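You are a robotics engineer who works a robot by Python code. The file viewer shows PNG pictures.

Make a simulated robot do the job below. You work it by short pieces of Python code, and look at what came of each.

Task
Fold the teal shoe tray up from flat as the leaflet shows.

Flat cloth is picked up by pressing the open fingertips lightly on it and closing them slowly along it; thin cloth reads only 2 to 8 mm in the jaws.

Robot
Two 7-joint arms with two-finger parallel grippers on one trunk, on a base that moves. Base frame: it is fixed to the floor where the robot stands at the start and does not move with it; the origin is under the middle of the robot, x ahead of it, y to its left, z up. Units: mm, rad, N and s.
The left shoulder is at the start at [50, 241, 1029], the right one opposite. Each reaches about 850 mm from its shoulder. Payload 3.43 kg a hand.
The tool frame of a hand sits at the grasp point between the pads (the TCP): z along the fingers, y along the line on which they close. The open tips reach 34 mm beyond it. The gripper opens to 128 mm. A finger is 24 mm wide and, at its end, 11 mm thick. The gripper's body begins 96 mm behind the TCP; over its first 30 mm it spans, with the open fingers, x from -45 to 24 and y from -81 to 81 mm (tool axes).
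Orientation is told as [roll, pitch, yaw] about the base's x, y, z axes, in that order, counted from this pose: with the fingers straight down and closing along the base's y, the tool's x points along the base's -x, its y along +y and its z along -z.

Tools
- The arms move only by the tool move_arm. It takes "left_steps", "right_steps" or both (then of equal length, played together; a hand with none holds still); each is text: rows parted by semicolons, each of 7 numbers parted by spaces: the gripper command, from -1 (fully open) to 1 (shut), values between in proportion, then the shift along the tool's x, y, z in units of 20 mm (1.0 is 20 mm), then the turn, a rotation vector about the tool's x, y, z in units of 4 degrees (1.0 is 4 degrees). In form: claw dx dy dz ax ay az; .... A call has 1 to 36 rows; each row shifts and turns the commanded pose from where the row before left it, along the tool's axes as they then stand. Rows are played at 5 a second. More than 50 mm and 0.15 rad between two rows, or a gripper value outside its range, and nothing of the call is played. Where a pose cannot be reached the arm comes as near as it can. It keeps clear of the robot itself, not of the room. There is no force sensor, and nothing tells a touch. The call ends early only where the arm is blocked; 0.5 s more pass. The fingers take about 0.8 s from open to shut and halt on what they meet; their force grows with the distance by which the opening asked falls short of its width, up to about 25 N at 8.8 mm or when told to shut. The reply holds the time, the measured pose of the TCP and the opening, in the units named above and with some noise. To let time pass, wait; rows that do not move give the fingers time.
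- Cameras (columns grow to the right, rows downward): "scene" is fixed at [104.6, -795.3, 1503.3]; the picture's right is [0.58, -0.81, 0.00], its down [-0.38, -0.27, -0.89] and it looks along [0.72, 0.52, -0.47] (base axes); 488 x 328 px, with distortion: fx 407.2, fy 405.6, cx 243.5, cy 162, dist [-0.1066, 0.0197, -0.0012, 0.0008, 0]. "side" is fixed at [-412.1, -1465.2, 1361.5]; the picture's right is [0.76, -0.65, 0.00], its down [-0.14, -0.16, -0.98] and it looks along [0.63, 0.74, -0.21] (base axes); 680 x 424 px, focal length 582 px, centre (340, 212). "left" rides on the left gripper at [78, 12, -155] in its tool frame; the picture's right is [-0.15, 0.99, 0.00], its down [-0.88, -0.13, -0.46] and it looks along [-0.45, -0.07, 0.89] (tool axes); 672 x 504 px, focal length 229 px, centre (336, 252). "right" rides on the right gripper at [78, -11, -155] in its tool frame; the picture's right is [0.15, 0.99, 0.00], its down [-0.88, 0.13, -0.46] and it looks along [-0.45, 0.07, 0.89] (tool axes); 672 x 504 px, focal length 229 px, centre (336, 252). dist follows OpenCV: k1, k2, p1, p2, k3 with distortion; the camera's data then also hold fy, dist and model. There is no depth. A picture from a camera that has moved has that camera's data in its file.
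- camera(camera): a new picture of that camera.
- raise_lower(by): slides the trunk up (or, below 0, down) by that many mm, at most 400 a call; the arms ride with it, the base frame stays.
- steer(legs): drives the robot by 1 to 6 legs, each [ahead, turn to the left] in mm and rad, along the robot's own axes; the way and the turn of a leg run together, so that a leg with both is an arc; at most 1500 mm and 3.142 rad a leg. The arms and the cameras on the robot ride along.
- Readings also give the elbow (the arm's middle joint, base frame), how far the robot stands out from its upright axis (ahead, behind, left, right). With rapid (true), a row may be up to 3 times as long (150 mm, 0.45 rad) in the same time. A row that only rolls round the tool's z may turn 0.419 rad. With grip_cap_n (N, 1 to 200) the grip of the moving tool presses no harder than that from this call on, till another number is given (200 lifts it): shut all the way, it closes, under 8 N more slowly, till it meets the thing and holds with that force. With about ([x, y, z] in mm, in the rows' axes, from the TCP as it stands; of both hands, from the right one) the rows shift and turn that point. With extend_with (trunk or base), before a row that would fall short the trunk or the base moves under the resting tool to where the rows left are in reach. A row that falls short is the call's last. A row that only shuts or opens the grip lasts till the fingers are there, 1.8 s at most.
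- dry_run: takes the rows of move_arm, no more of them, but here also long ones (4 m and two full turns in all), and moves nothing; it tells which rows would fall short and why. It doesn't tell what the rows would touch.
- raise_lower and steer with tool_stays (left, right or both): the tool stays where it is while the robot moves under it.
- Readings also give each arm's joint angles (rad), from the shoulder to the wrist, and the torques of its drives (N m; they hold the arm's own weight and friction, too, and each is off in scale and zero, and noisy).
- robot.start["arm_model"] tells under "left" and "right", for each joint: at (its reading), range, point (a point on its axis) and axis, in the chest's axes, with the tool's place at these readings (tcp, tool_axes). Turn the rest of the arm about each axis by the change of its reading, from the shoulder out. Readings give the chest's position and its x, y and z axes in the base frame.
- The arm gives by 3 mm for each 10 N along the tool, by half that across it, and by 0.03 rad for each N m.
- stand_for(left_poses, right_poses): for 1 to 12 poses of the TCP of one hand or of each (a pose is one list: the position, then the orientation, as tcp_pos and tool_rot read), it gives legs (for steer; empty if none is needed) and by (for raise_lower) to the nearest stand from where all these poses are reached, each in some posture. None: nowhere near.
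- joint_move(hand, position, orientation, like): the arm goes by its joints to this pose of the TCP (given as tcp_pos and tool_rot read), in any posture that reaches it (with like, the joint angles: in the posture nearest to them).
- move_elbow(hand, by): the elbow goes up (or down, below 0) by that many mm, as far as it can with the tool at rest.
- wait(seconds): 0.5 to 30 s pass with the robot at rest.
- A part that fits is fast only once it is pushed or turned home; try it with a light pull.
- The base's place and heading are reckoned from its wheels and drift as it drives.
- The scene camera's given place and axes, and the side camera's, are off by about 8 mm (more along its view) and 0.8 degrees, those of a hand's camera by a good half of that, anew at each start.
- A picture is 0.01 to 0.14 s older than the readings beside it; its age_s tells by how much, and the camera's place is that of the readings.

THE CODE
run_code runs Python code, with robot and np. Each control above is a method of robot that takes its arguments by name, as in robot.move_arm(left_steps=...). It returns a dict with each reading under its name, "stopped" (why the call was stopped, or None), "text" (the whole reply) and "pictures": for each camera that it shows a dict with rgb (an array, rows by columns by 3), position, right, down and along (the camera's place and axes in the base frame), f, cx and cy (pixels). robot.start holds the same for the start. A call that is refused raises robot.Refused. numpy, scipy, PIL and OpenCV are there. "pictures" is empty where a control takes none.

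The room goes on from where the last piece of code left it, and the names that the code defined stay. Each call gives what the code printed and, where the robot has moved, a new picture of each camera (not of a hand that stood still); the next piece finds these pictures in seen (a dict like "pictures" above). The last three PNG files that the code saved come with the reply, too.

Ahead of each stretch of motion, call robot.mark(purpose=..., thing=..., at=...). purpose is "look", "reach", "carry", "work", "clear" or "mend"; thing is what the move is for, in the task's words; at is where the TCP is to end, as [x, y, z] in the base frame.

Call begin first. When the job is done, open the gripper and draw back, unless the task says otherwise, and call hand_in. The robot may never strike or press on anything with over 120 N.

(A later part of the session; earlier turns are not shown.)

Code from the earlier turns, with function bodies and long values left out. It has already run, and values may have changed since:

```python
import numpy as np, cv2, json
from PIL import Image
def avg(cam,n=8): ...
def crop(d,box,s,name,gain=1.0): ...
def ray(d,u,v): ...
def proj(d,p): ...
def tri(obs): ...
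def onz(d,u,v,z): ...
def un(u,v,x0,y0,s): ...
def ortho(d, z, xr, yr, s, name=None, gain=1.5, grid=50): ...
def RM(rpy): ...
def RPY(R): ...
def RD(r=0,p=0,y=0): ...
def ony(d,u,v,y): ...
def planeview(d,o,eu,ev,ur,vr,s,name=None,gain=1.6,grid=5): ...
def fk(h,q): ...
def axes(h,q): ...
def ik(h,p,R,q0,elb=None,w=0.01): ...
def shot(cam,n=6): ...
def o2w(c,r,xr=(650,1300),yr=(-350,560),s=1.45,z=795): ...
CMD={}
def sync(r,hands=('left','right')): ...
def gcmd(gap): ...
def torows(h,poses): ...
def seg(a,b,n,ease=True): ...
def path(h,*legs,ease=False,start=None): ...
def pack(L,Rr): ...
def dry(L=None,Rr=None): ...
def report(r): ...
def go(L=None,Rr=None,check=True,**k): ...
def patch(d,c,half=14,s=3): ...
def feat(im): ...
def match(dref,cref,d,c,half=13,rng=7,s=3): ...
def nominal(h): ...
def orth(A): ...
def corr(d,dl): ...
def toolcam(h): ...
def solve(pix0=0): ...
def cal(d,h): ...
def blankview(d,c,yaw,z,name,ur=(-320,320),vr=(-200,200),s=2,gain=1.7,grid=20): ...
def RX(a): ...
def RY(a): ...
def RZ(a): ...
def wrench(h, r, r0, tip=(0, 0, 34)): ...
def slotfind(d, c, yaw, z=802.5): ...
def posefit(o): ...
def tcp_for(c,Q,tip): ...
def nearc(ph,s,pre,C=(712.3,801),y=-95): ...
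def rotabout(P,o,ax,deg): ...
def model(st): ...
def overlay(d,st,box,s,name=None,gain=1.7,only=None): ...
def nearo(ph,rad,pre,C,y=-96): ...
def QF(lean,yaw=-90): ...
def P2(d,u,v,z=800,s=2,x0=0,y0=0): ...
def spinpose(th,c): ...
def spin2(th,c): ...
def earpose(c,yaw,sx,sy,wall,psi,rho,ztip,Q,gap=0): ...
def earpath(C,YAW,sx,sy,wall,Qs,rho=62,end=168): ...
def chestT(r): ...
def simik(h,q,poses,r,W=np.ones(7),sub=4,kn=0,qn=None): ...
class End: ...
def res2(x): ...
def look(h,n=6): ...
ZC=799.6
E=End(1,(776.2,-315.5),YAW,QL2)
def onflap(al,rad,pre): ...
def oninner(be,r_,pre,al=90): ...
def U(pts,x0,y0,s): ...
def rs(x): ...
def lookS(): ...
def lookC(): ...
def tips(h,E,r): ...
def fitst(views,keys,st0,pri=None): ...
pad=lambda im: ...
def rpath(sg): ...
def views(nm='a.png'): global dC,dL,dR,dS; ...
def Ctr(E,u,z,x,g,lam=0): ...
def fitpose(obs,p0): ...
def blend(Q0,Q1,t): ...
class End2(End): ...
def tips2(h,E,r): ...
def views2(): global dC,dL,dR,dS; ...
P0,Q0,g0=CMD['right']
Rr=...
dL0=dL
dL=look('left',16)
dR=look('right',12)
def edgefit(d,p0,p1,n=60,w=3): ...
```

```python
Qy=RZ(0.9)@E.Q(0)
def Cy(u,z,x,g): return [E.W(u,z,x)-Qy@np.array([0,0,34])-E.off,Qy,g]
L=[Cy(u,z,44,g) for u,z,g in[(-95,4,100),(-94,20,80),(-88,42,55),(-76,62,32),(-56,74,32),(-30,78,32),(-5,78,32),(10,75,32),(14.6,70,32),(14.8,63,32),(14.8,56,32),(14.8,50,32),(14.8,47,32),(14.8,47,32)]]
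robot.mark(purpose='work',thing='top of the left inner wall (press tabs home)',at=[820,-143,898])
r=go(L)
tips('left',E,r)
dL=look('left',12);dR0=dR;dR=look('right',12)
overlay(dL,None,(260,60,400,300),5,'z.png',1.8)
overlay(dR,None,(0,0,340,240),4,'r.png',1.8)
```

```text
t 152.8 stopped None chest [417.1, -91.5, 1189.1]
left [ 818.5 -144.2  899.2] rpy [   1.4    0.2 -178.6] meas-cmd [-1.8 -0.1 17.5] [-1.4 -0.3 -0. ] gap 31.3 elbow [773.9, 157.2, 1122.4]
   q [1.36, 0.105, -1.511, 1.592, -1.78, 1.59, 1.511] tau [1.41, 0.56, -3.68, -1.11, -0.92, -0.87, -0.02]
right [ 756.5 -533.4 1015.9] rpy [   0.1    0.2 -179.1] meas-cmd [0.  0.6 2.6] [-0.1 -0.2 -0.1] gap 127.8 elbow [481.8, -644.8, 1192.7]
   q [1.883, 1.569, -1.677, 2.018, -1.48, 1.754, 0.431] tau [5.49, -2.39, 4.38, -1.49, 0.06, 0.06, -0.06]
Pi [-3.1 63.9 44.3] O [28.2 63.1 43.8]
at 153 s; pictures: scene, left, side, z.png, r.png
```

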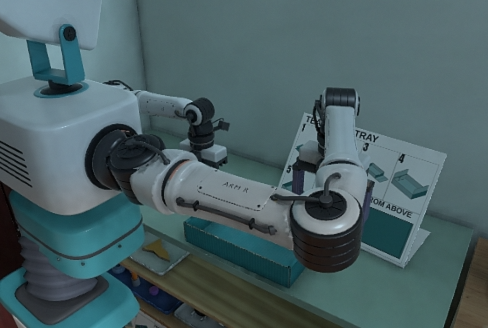

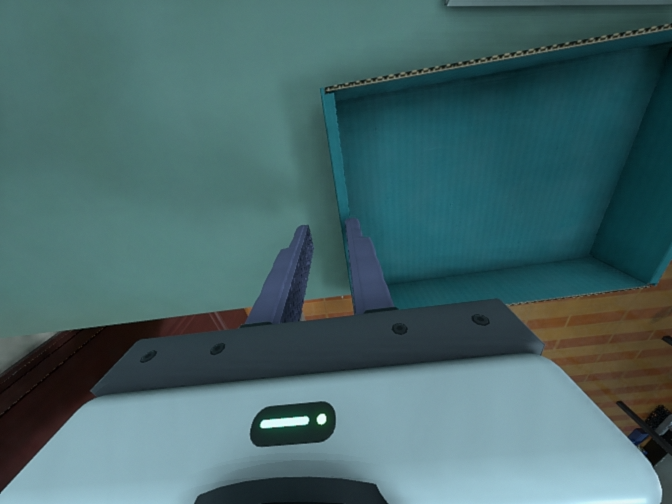

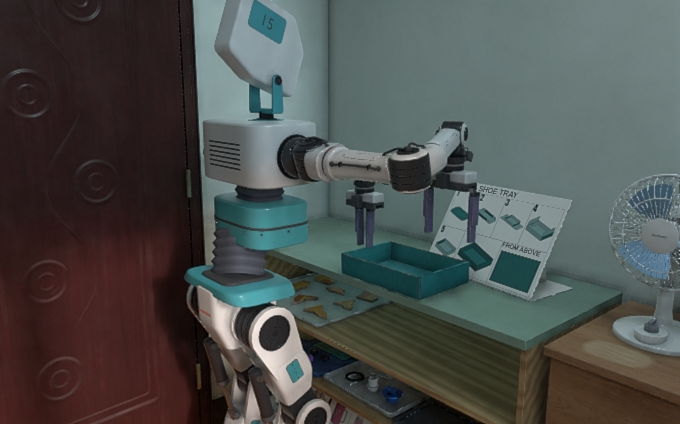

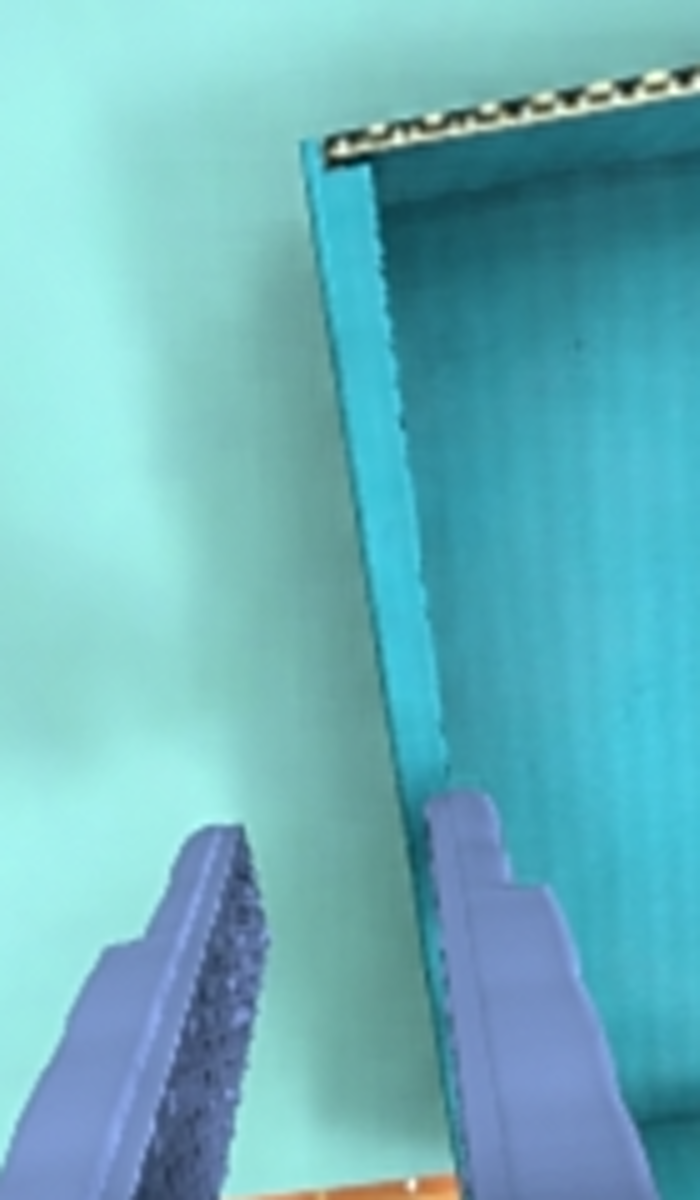

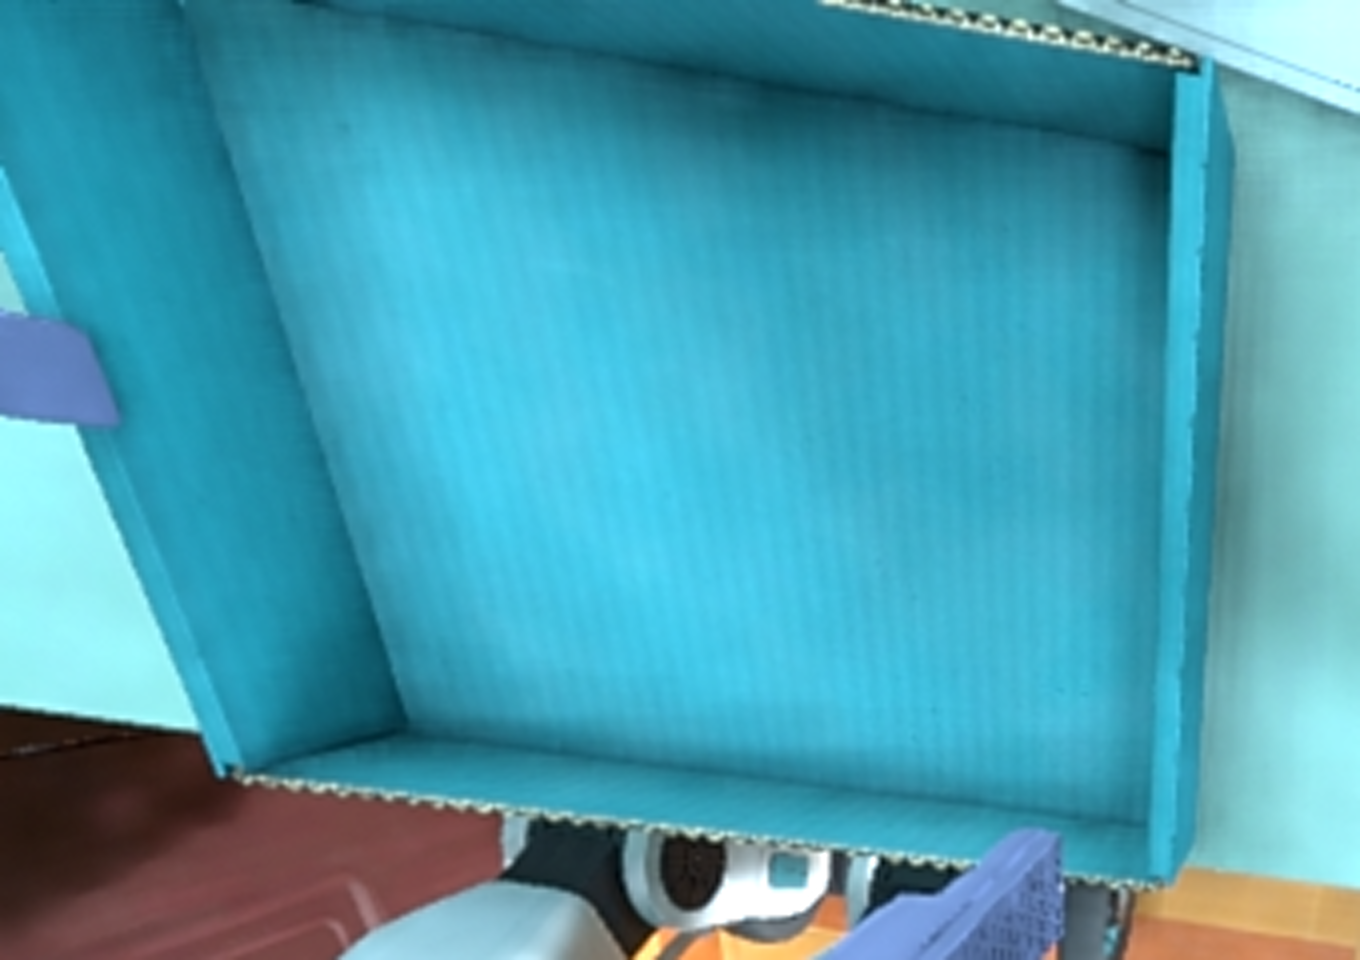

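```python
P0,Q0,g0=CMD['left']
L=[[P0+np.array(d),Q0,g] for d,g in[((0,0,14),32),((0,0,32),32),((-2,1,56),60),((-11,3,84),90),((-26,7,108),128),((-42,11,124),128),((-53,14,132),128),((-56,15,134),128)]]
robot.mark(purpose='clear',thing='teal shoe tray',at=L[-1][0].round(0).tolist())
r=go(L)
dS=lookS();dC=lookC();dL=look('left',14);dR=look('right',14)
overlay(dL,None,(280,0,672,280),4,'l.png',1.8)
overlay(dR,None,(0,0,340,240),4,'r.png',1.8)
overlay(dS,None,(280,160,680,380),4,'s.png',1.5)
```

```text
t 155.5 stopped None chest [419.8, -91.9, 1187.4]
left [ 761.5 -127.3 1015.4] rpy [   0.2    0.2 -178.5] meas-cmd [-2.8  1.8 -0.3] [-0.2 -0.2  0. ] gap 127.5 elbow [778.3, 170.6, 1206.5]
   q [1.634, 0.145, -1.424, 1.824, -1.473, 1.705, 1.726] tau [12.27, 0.97, 6.57, -0.05, -0.02, 0.1, 0.08]
right [ 758.  -535.2 1014.4] rpy [   0.     0.1 -179.1] meas-cmd [ 1.5 -1.2  1.1] [ 0.  -0.1 -0.1] gap 127.8 elbow [483.7, -644.7, 1189.7]
   q [1.888, 1.567, -1.672, 2.016, -1.477, 1.763, 0.431] tau [5.98, -2.8, 4.42, -1.06, 0.04, 0.04, 0.0]
at 156 s; pictures: scene, left, side, l.png, r.png, s.png
```

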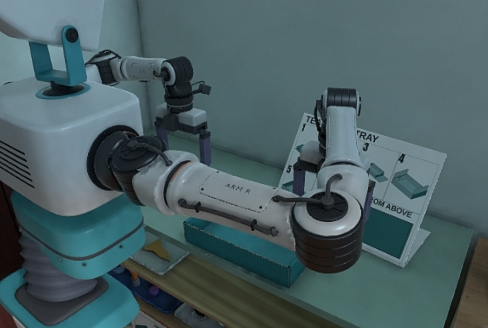

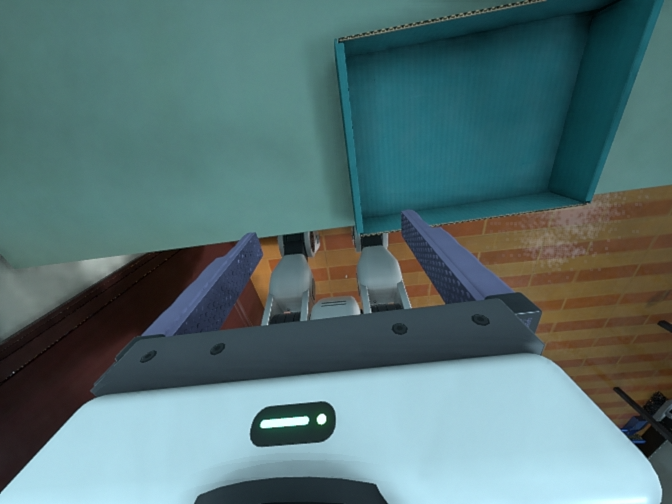

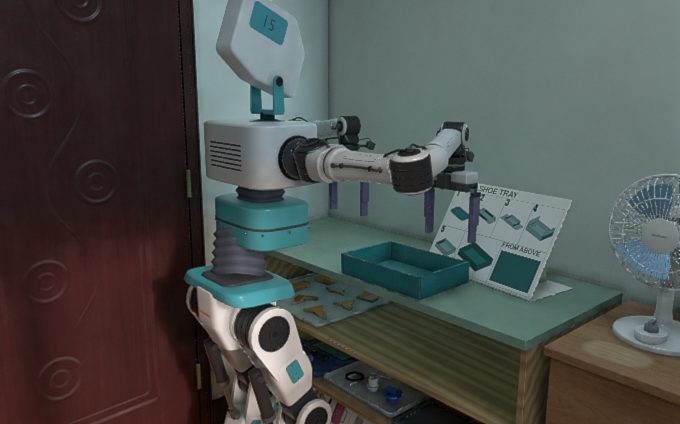

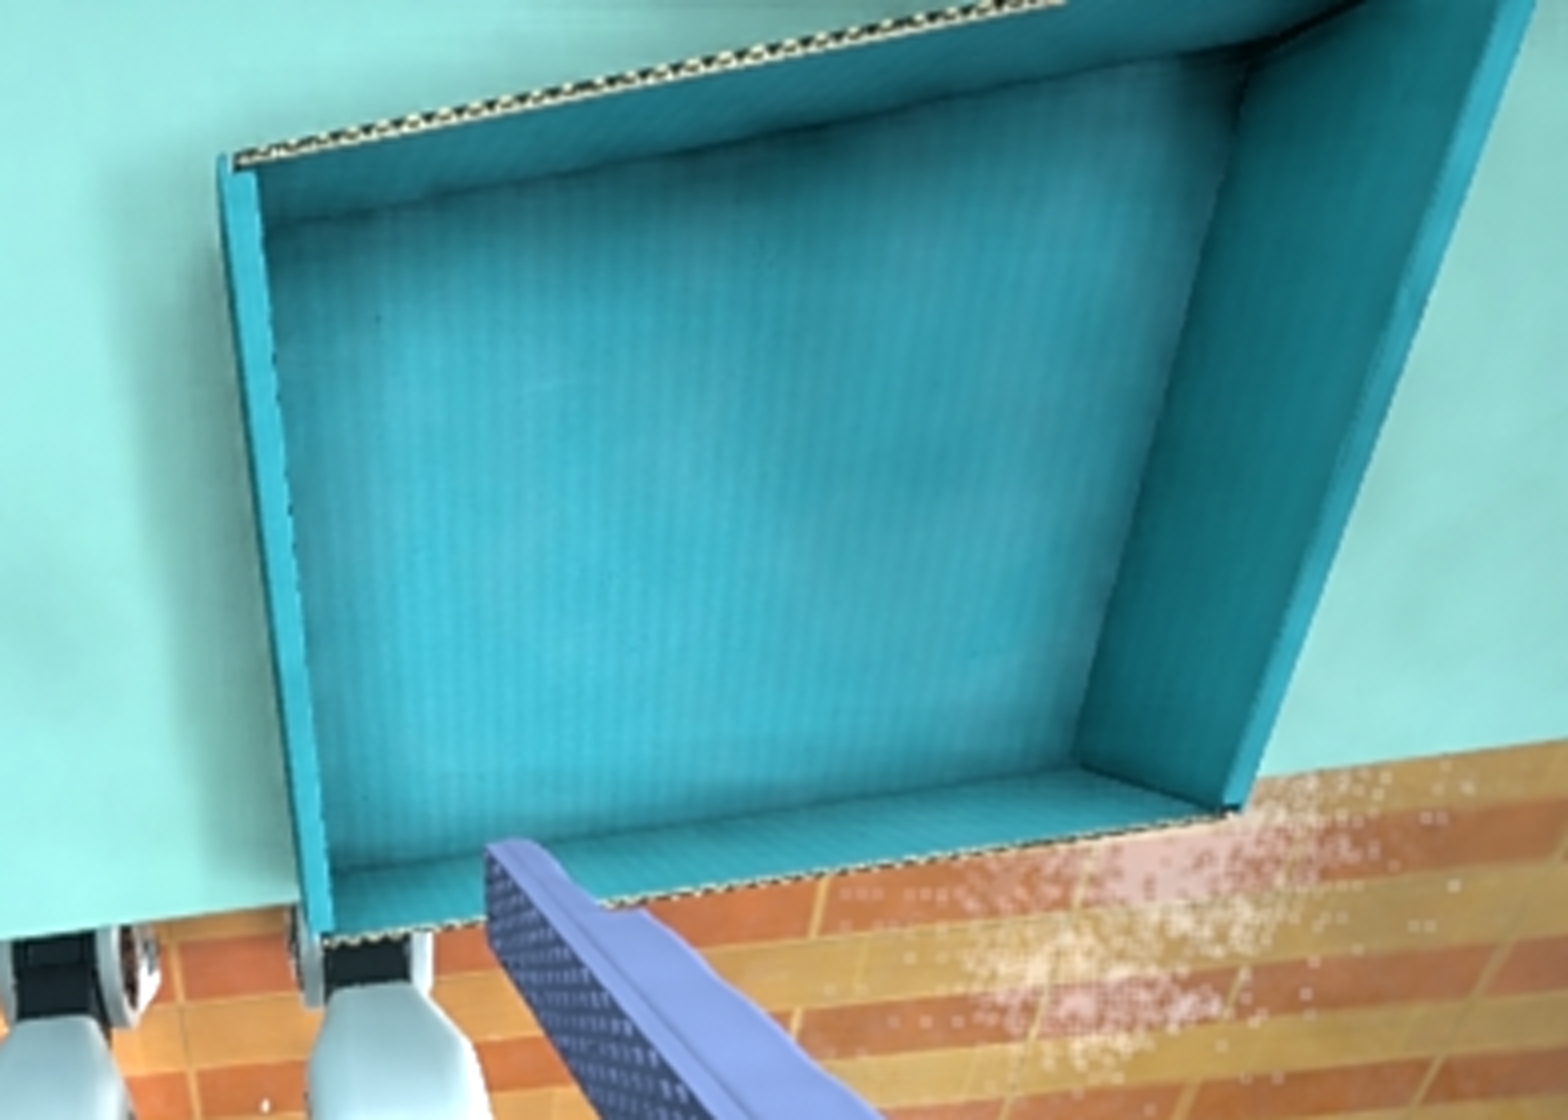

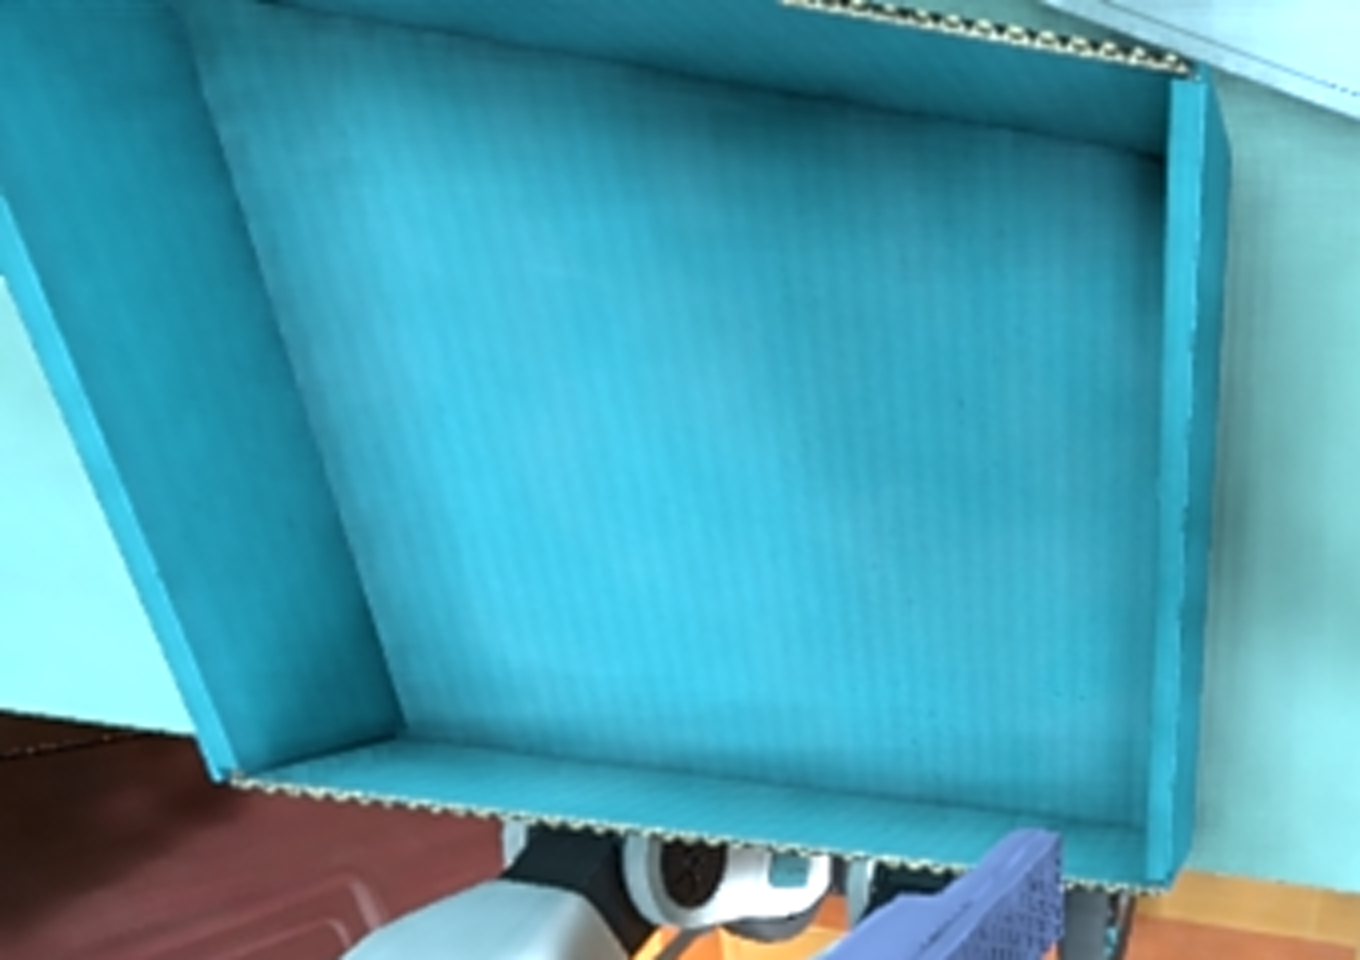

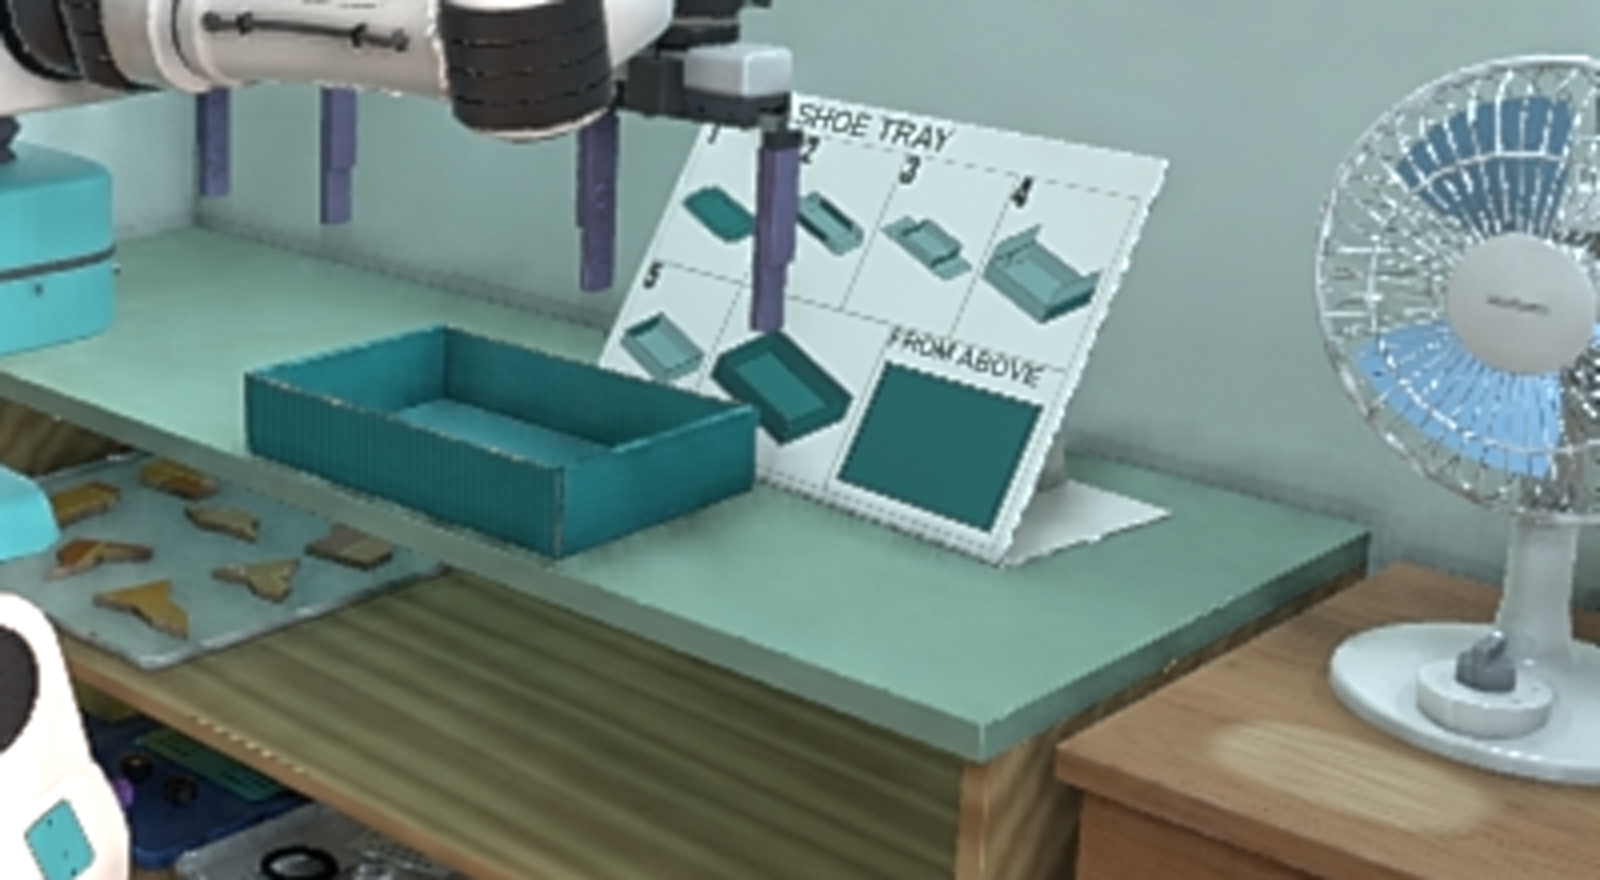

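```python
s0=robot.start['pictures']['side']['rgb'];s1=dS['rgb']
a=overlay({'rgb':s0},None,(260,150,680,424),2,None,1.5);b=overlay({'rgb':s1},None,(260,150,680,424),2,None,1.5)
f0=cv2.GaussianBlur(s0.astype(np.float32),(0,0),1);f1=cv2.GaussianBlur(s1.astype(np.float32),(0,0),1)
f1*=np.median(f0/(f1+1e-3))
df=overlay({'rgb':np.abs(f0-f1)*4},None,(260,150,680,424),2,None,1)
Image.fromarray(np.vstack([np.hstack([a,b]),np.hstack([df,np.zeros_like(df)])])).save('cmp.png')
```

```text
at 156 s; pictures: cmp.png
```

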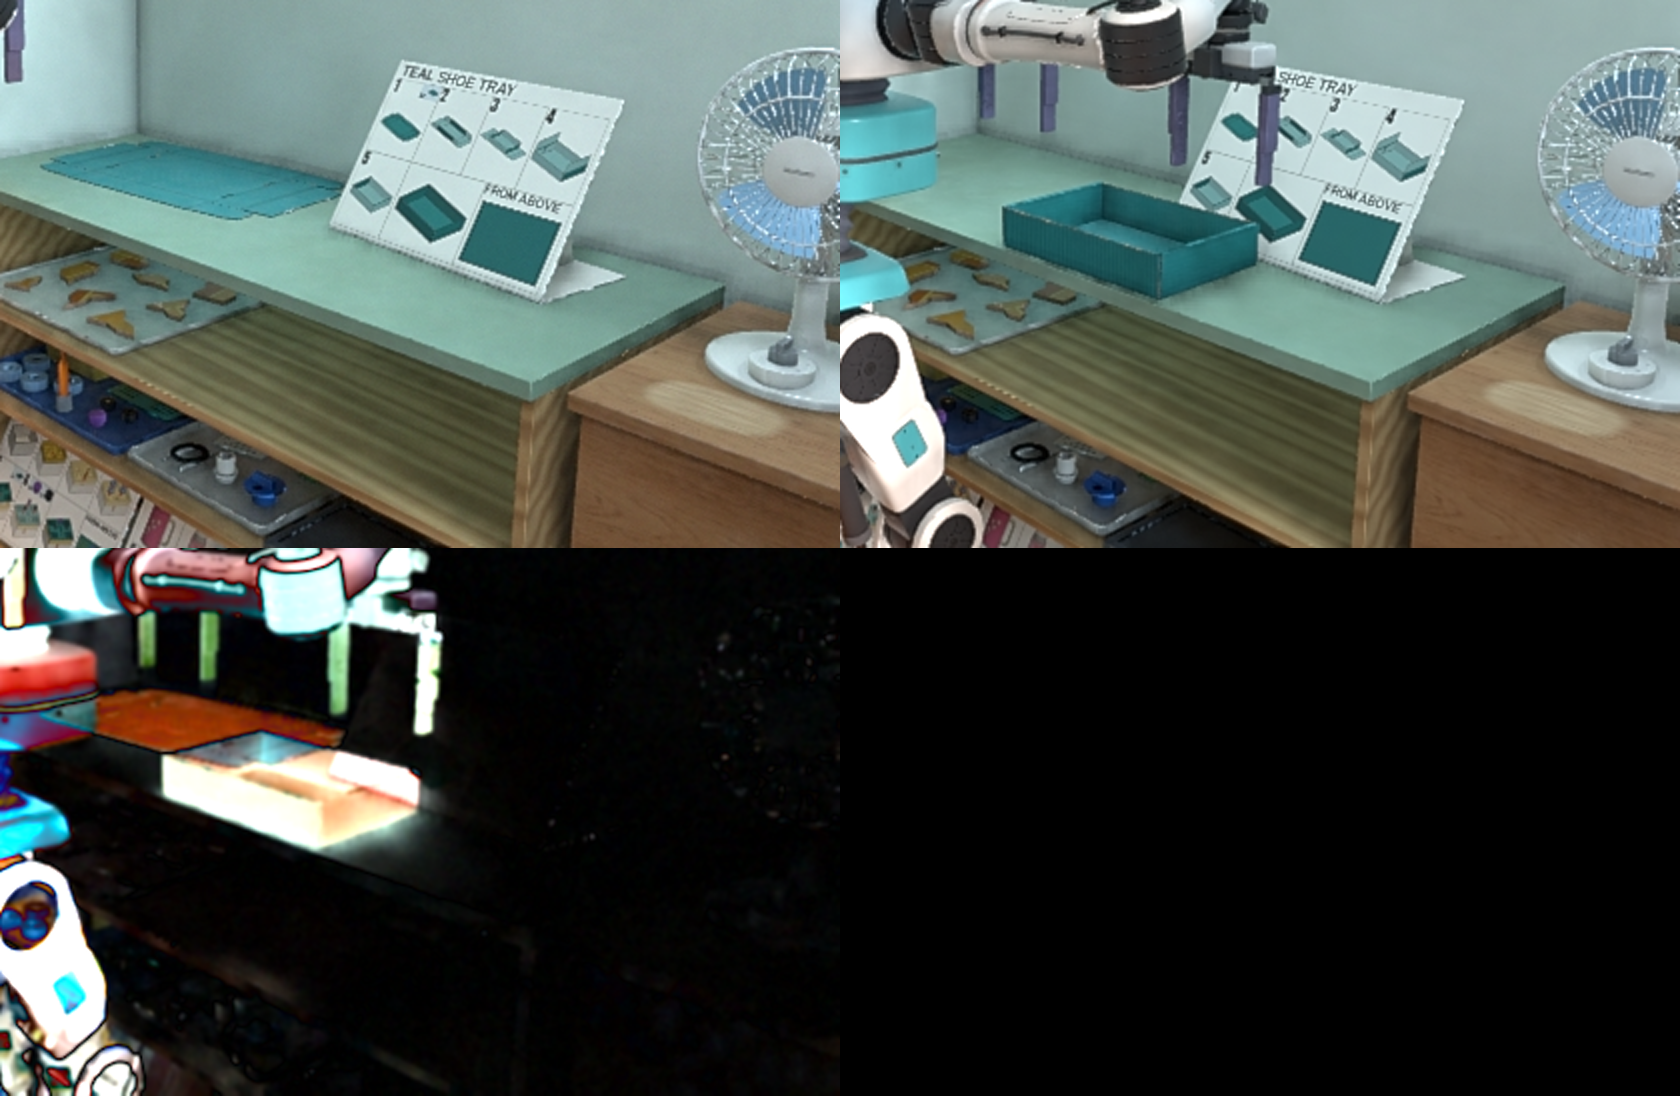

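Request:
hand_in()

```text
Handed in.
```

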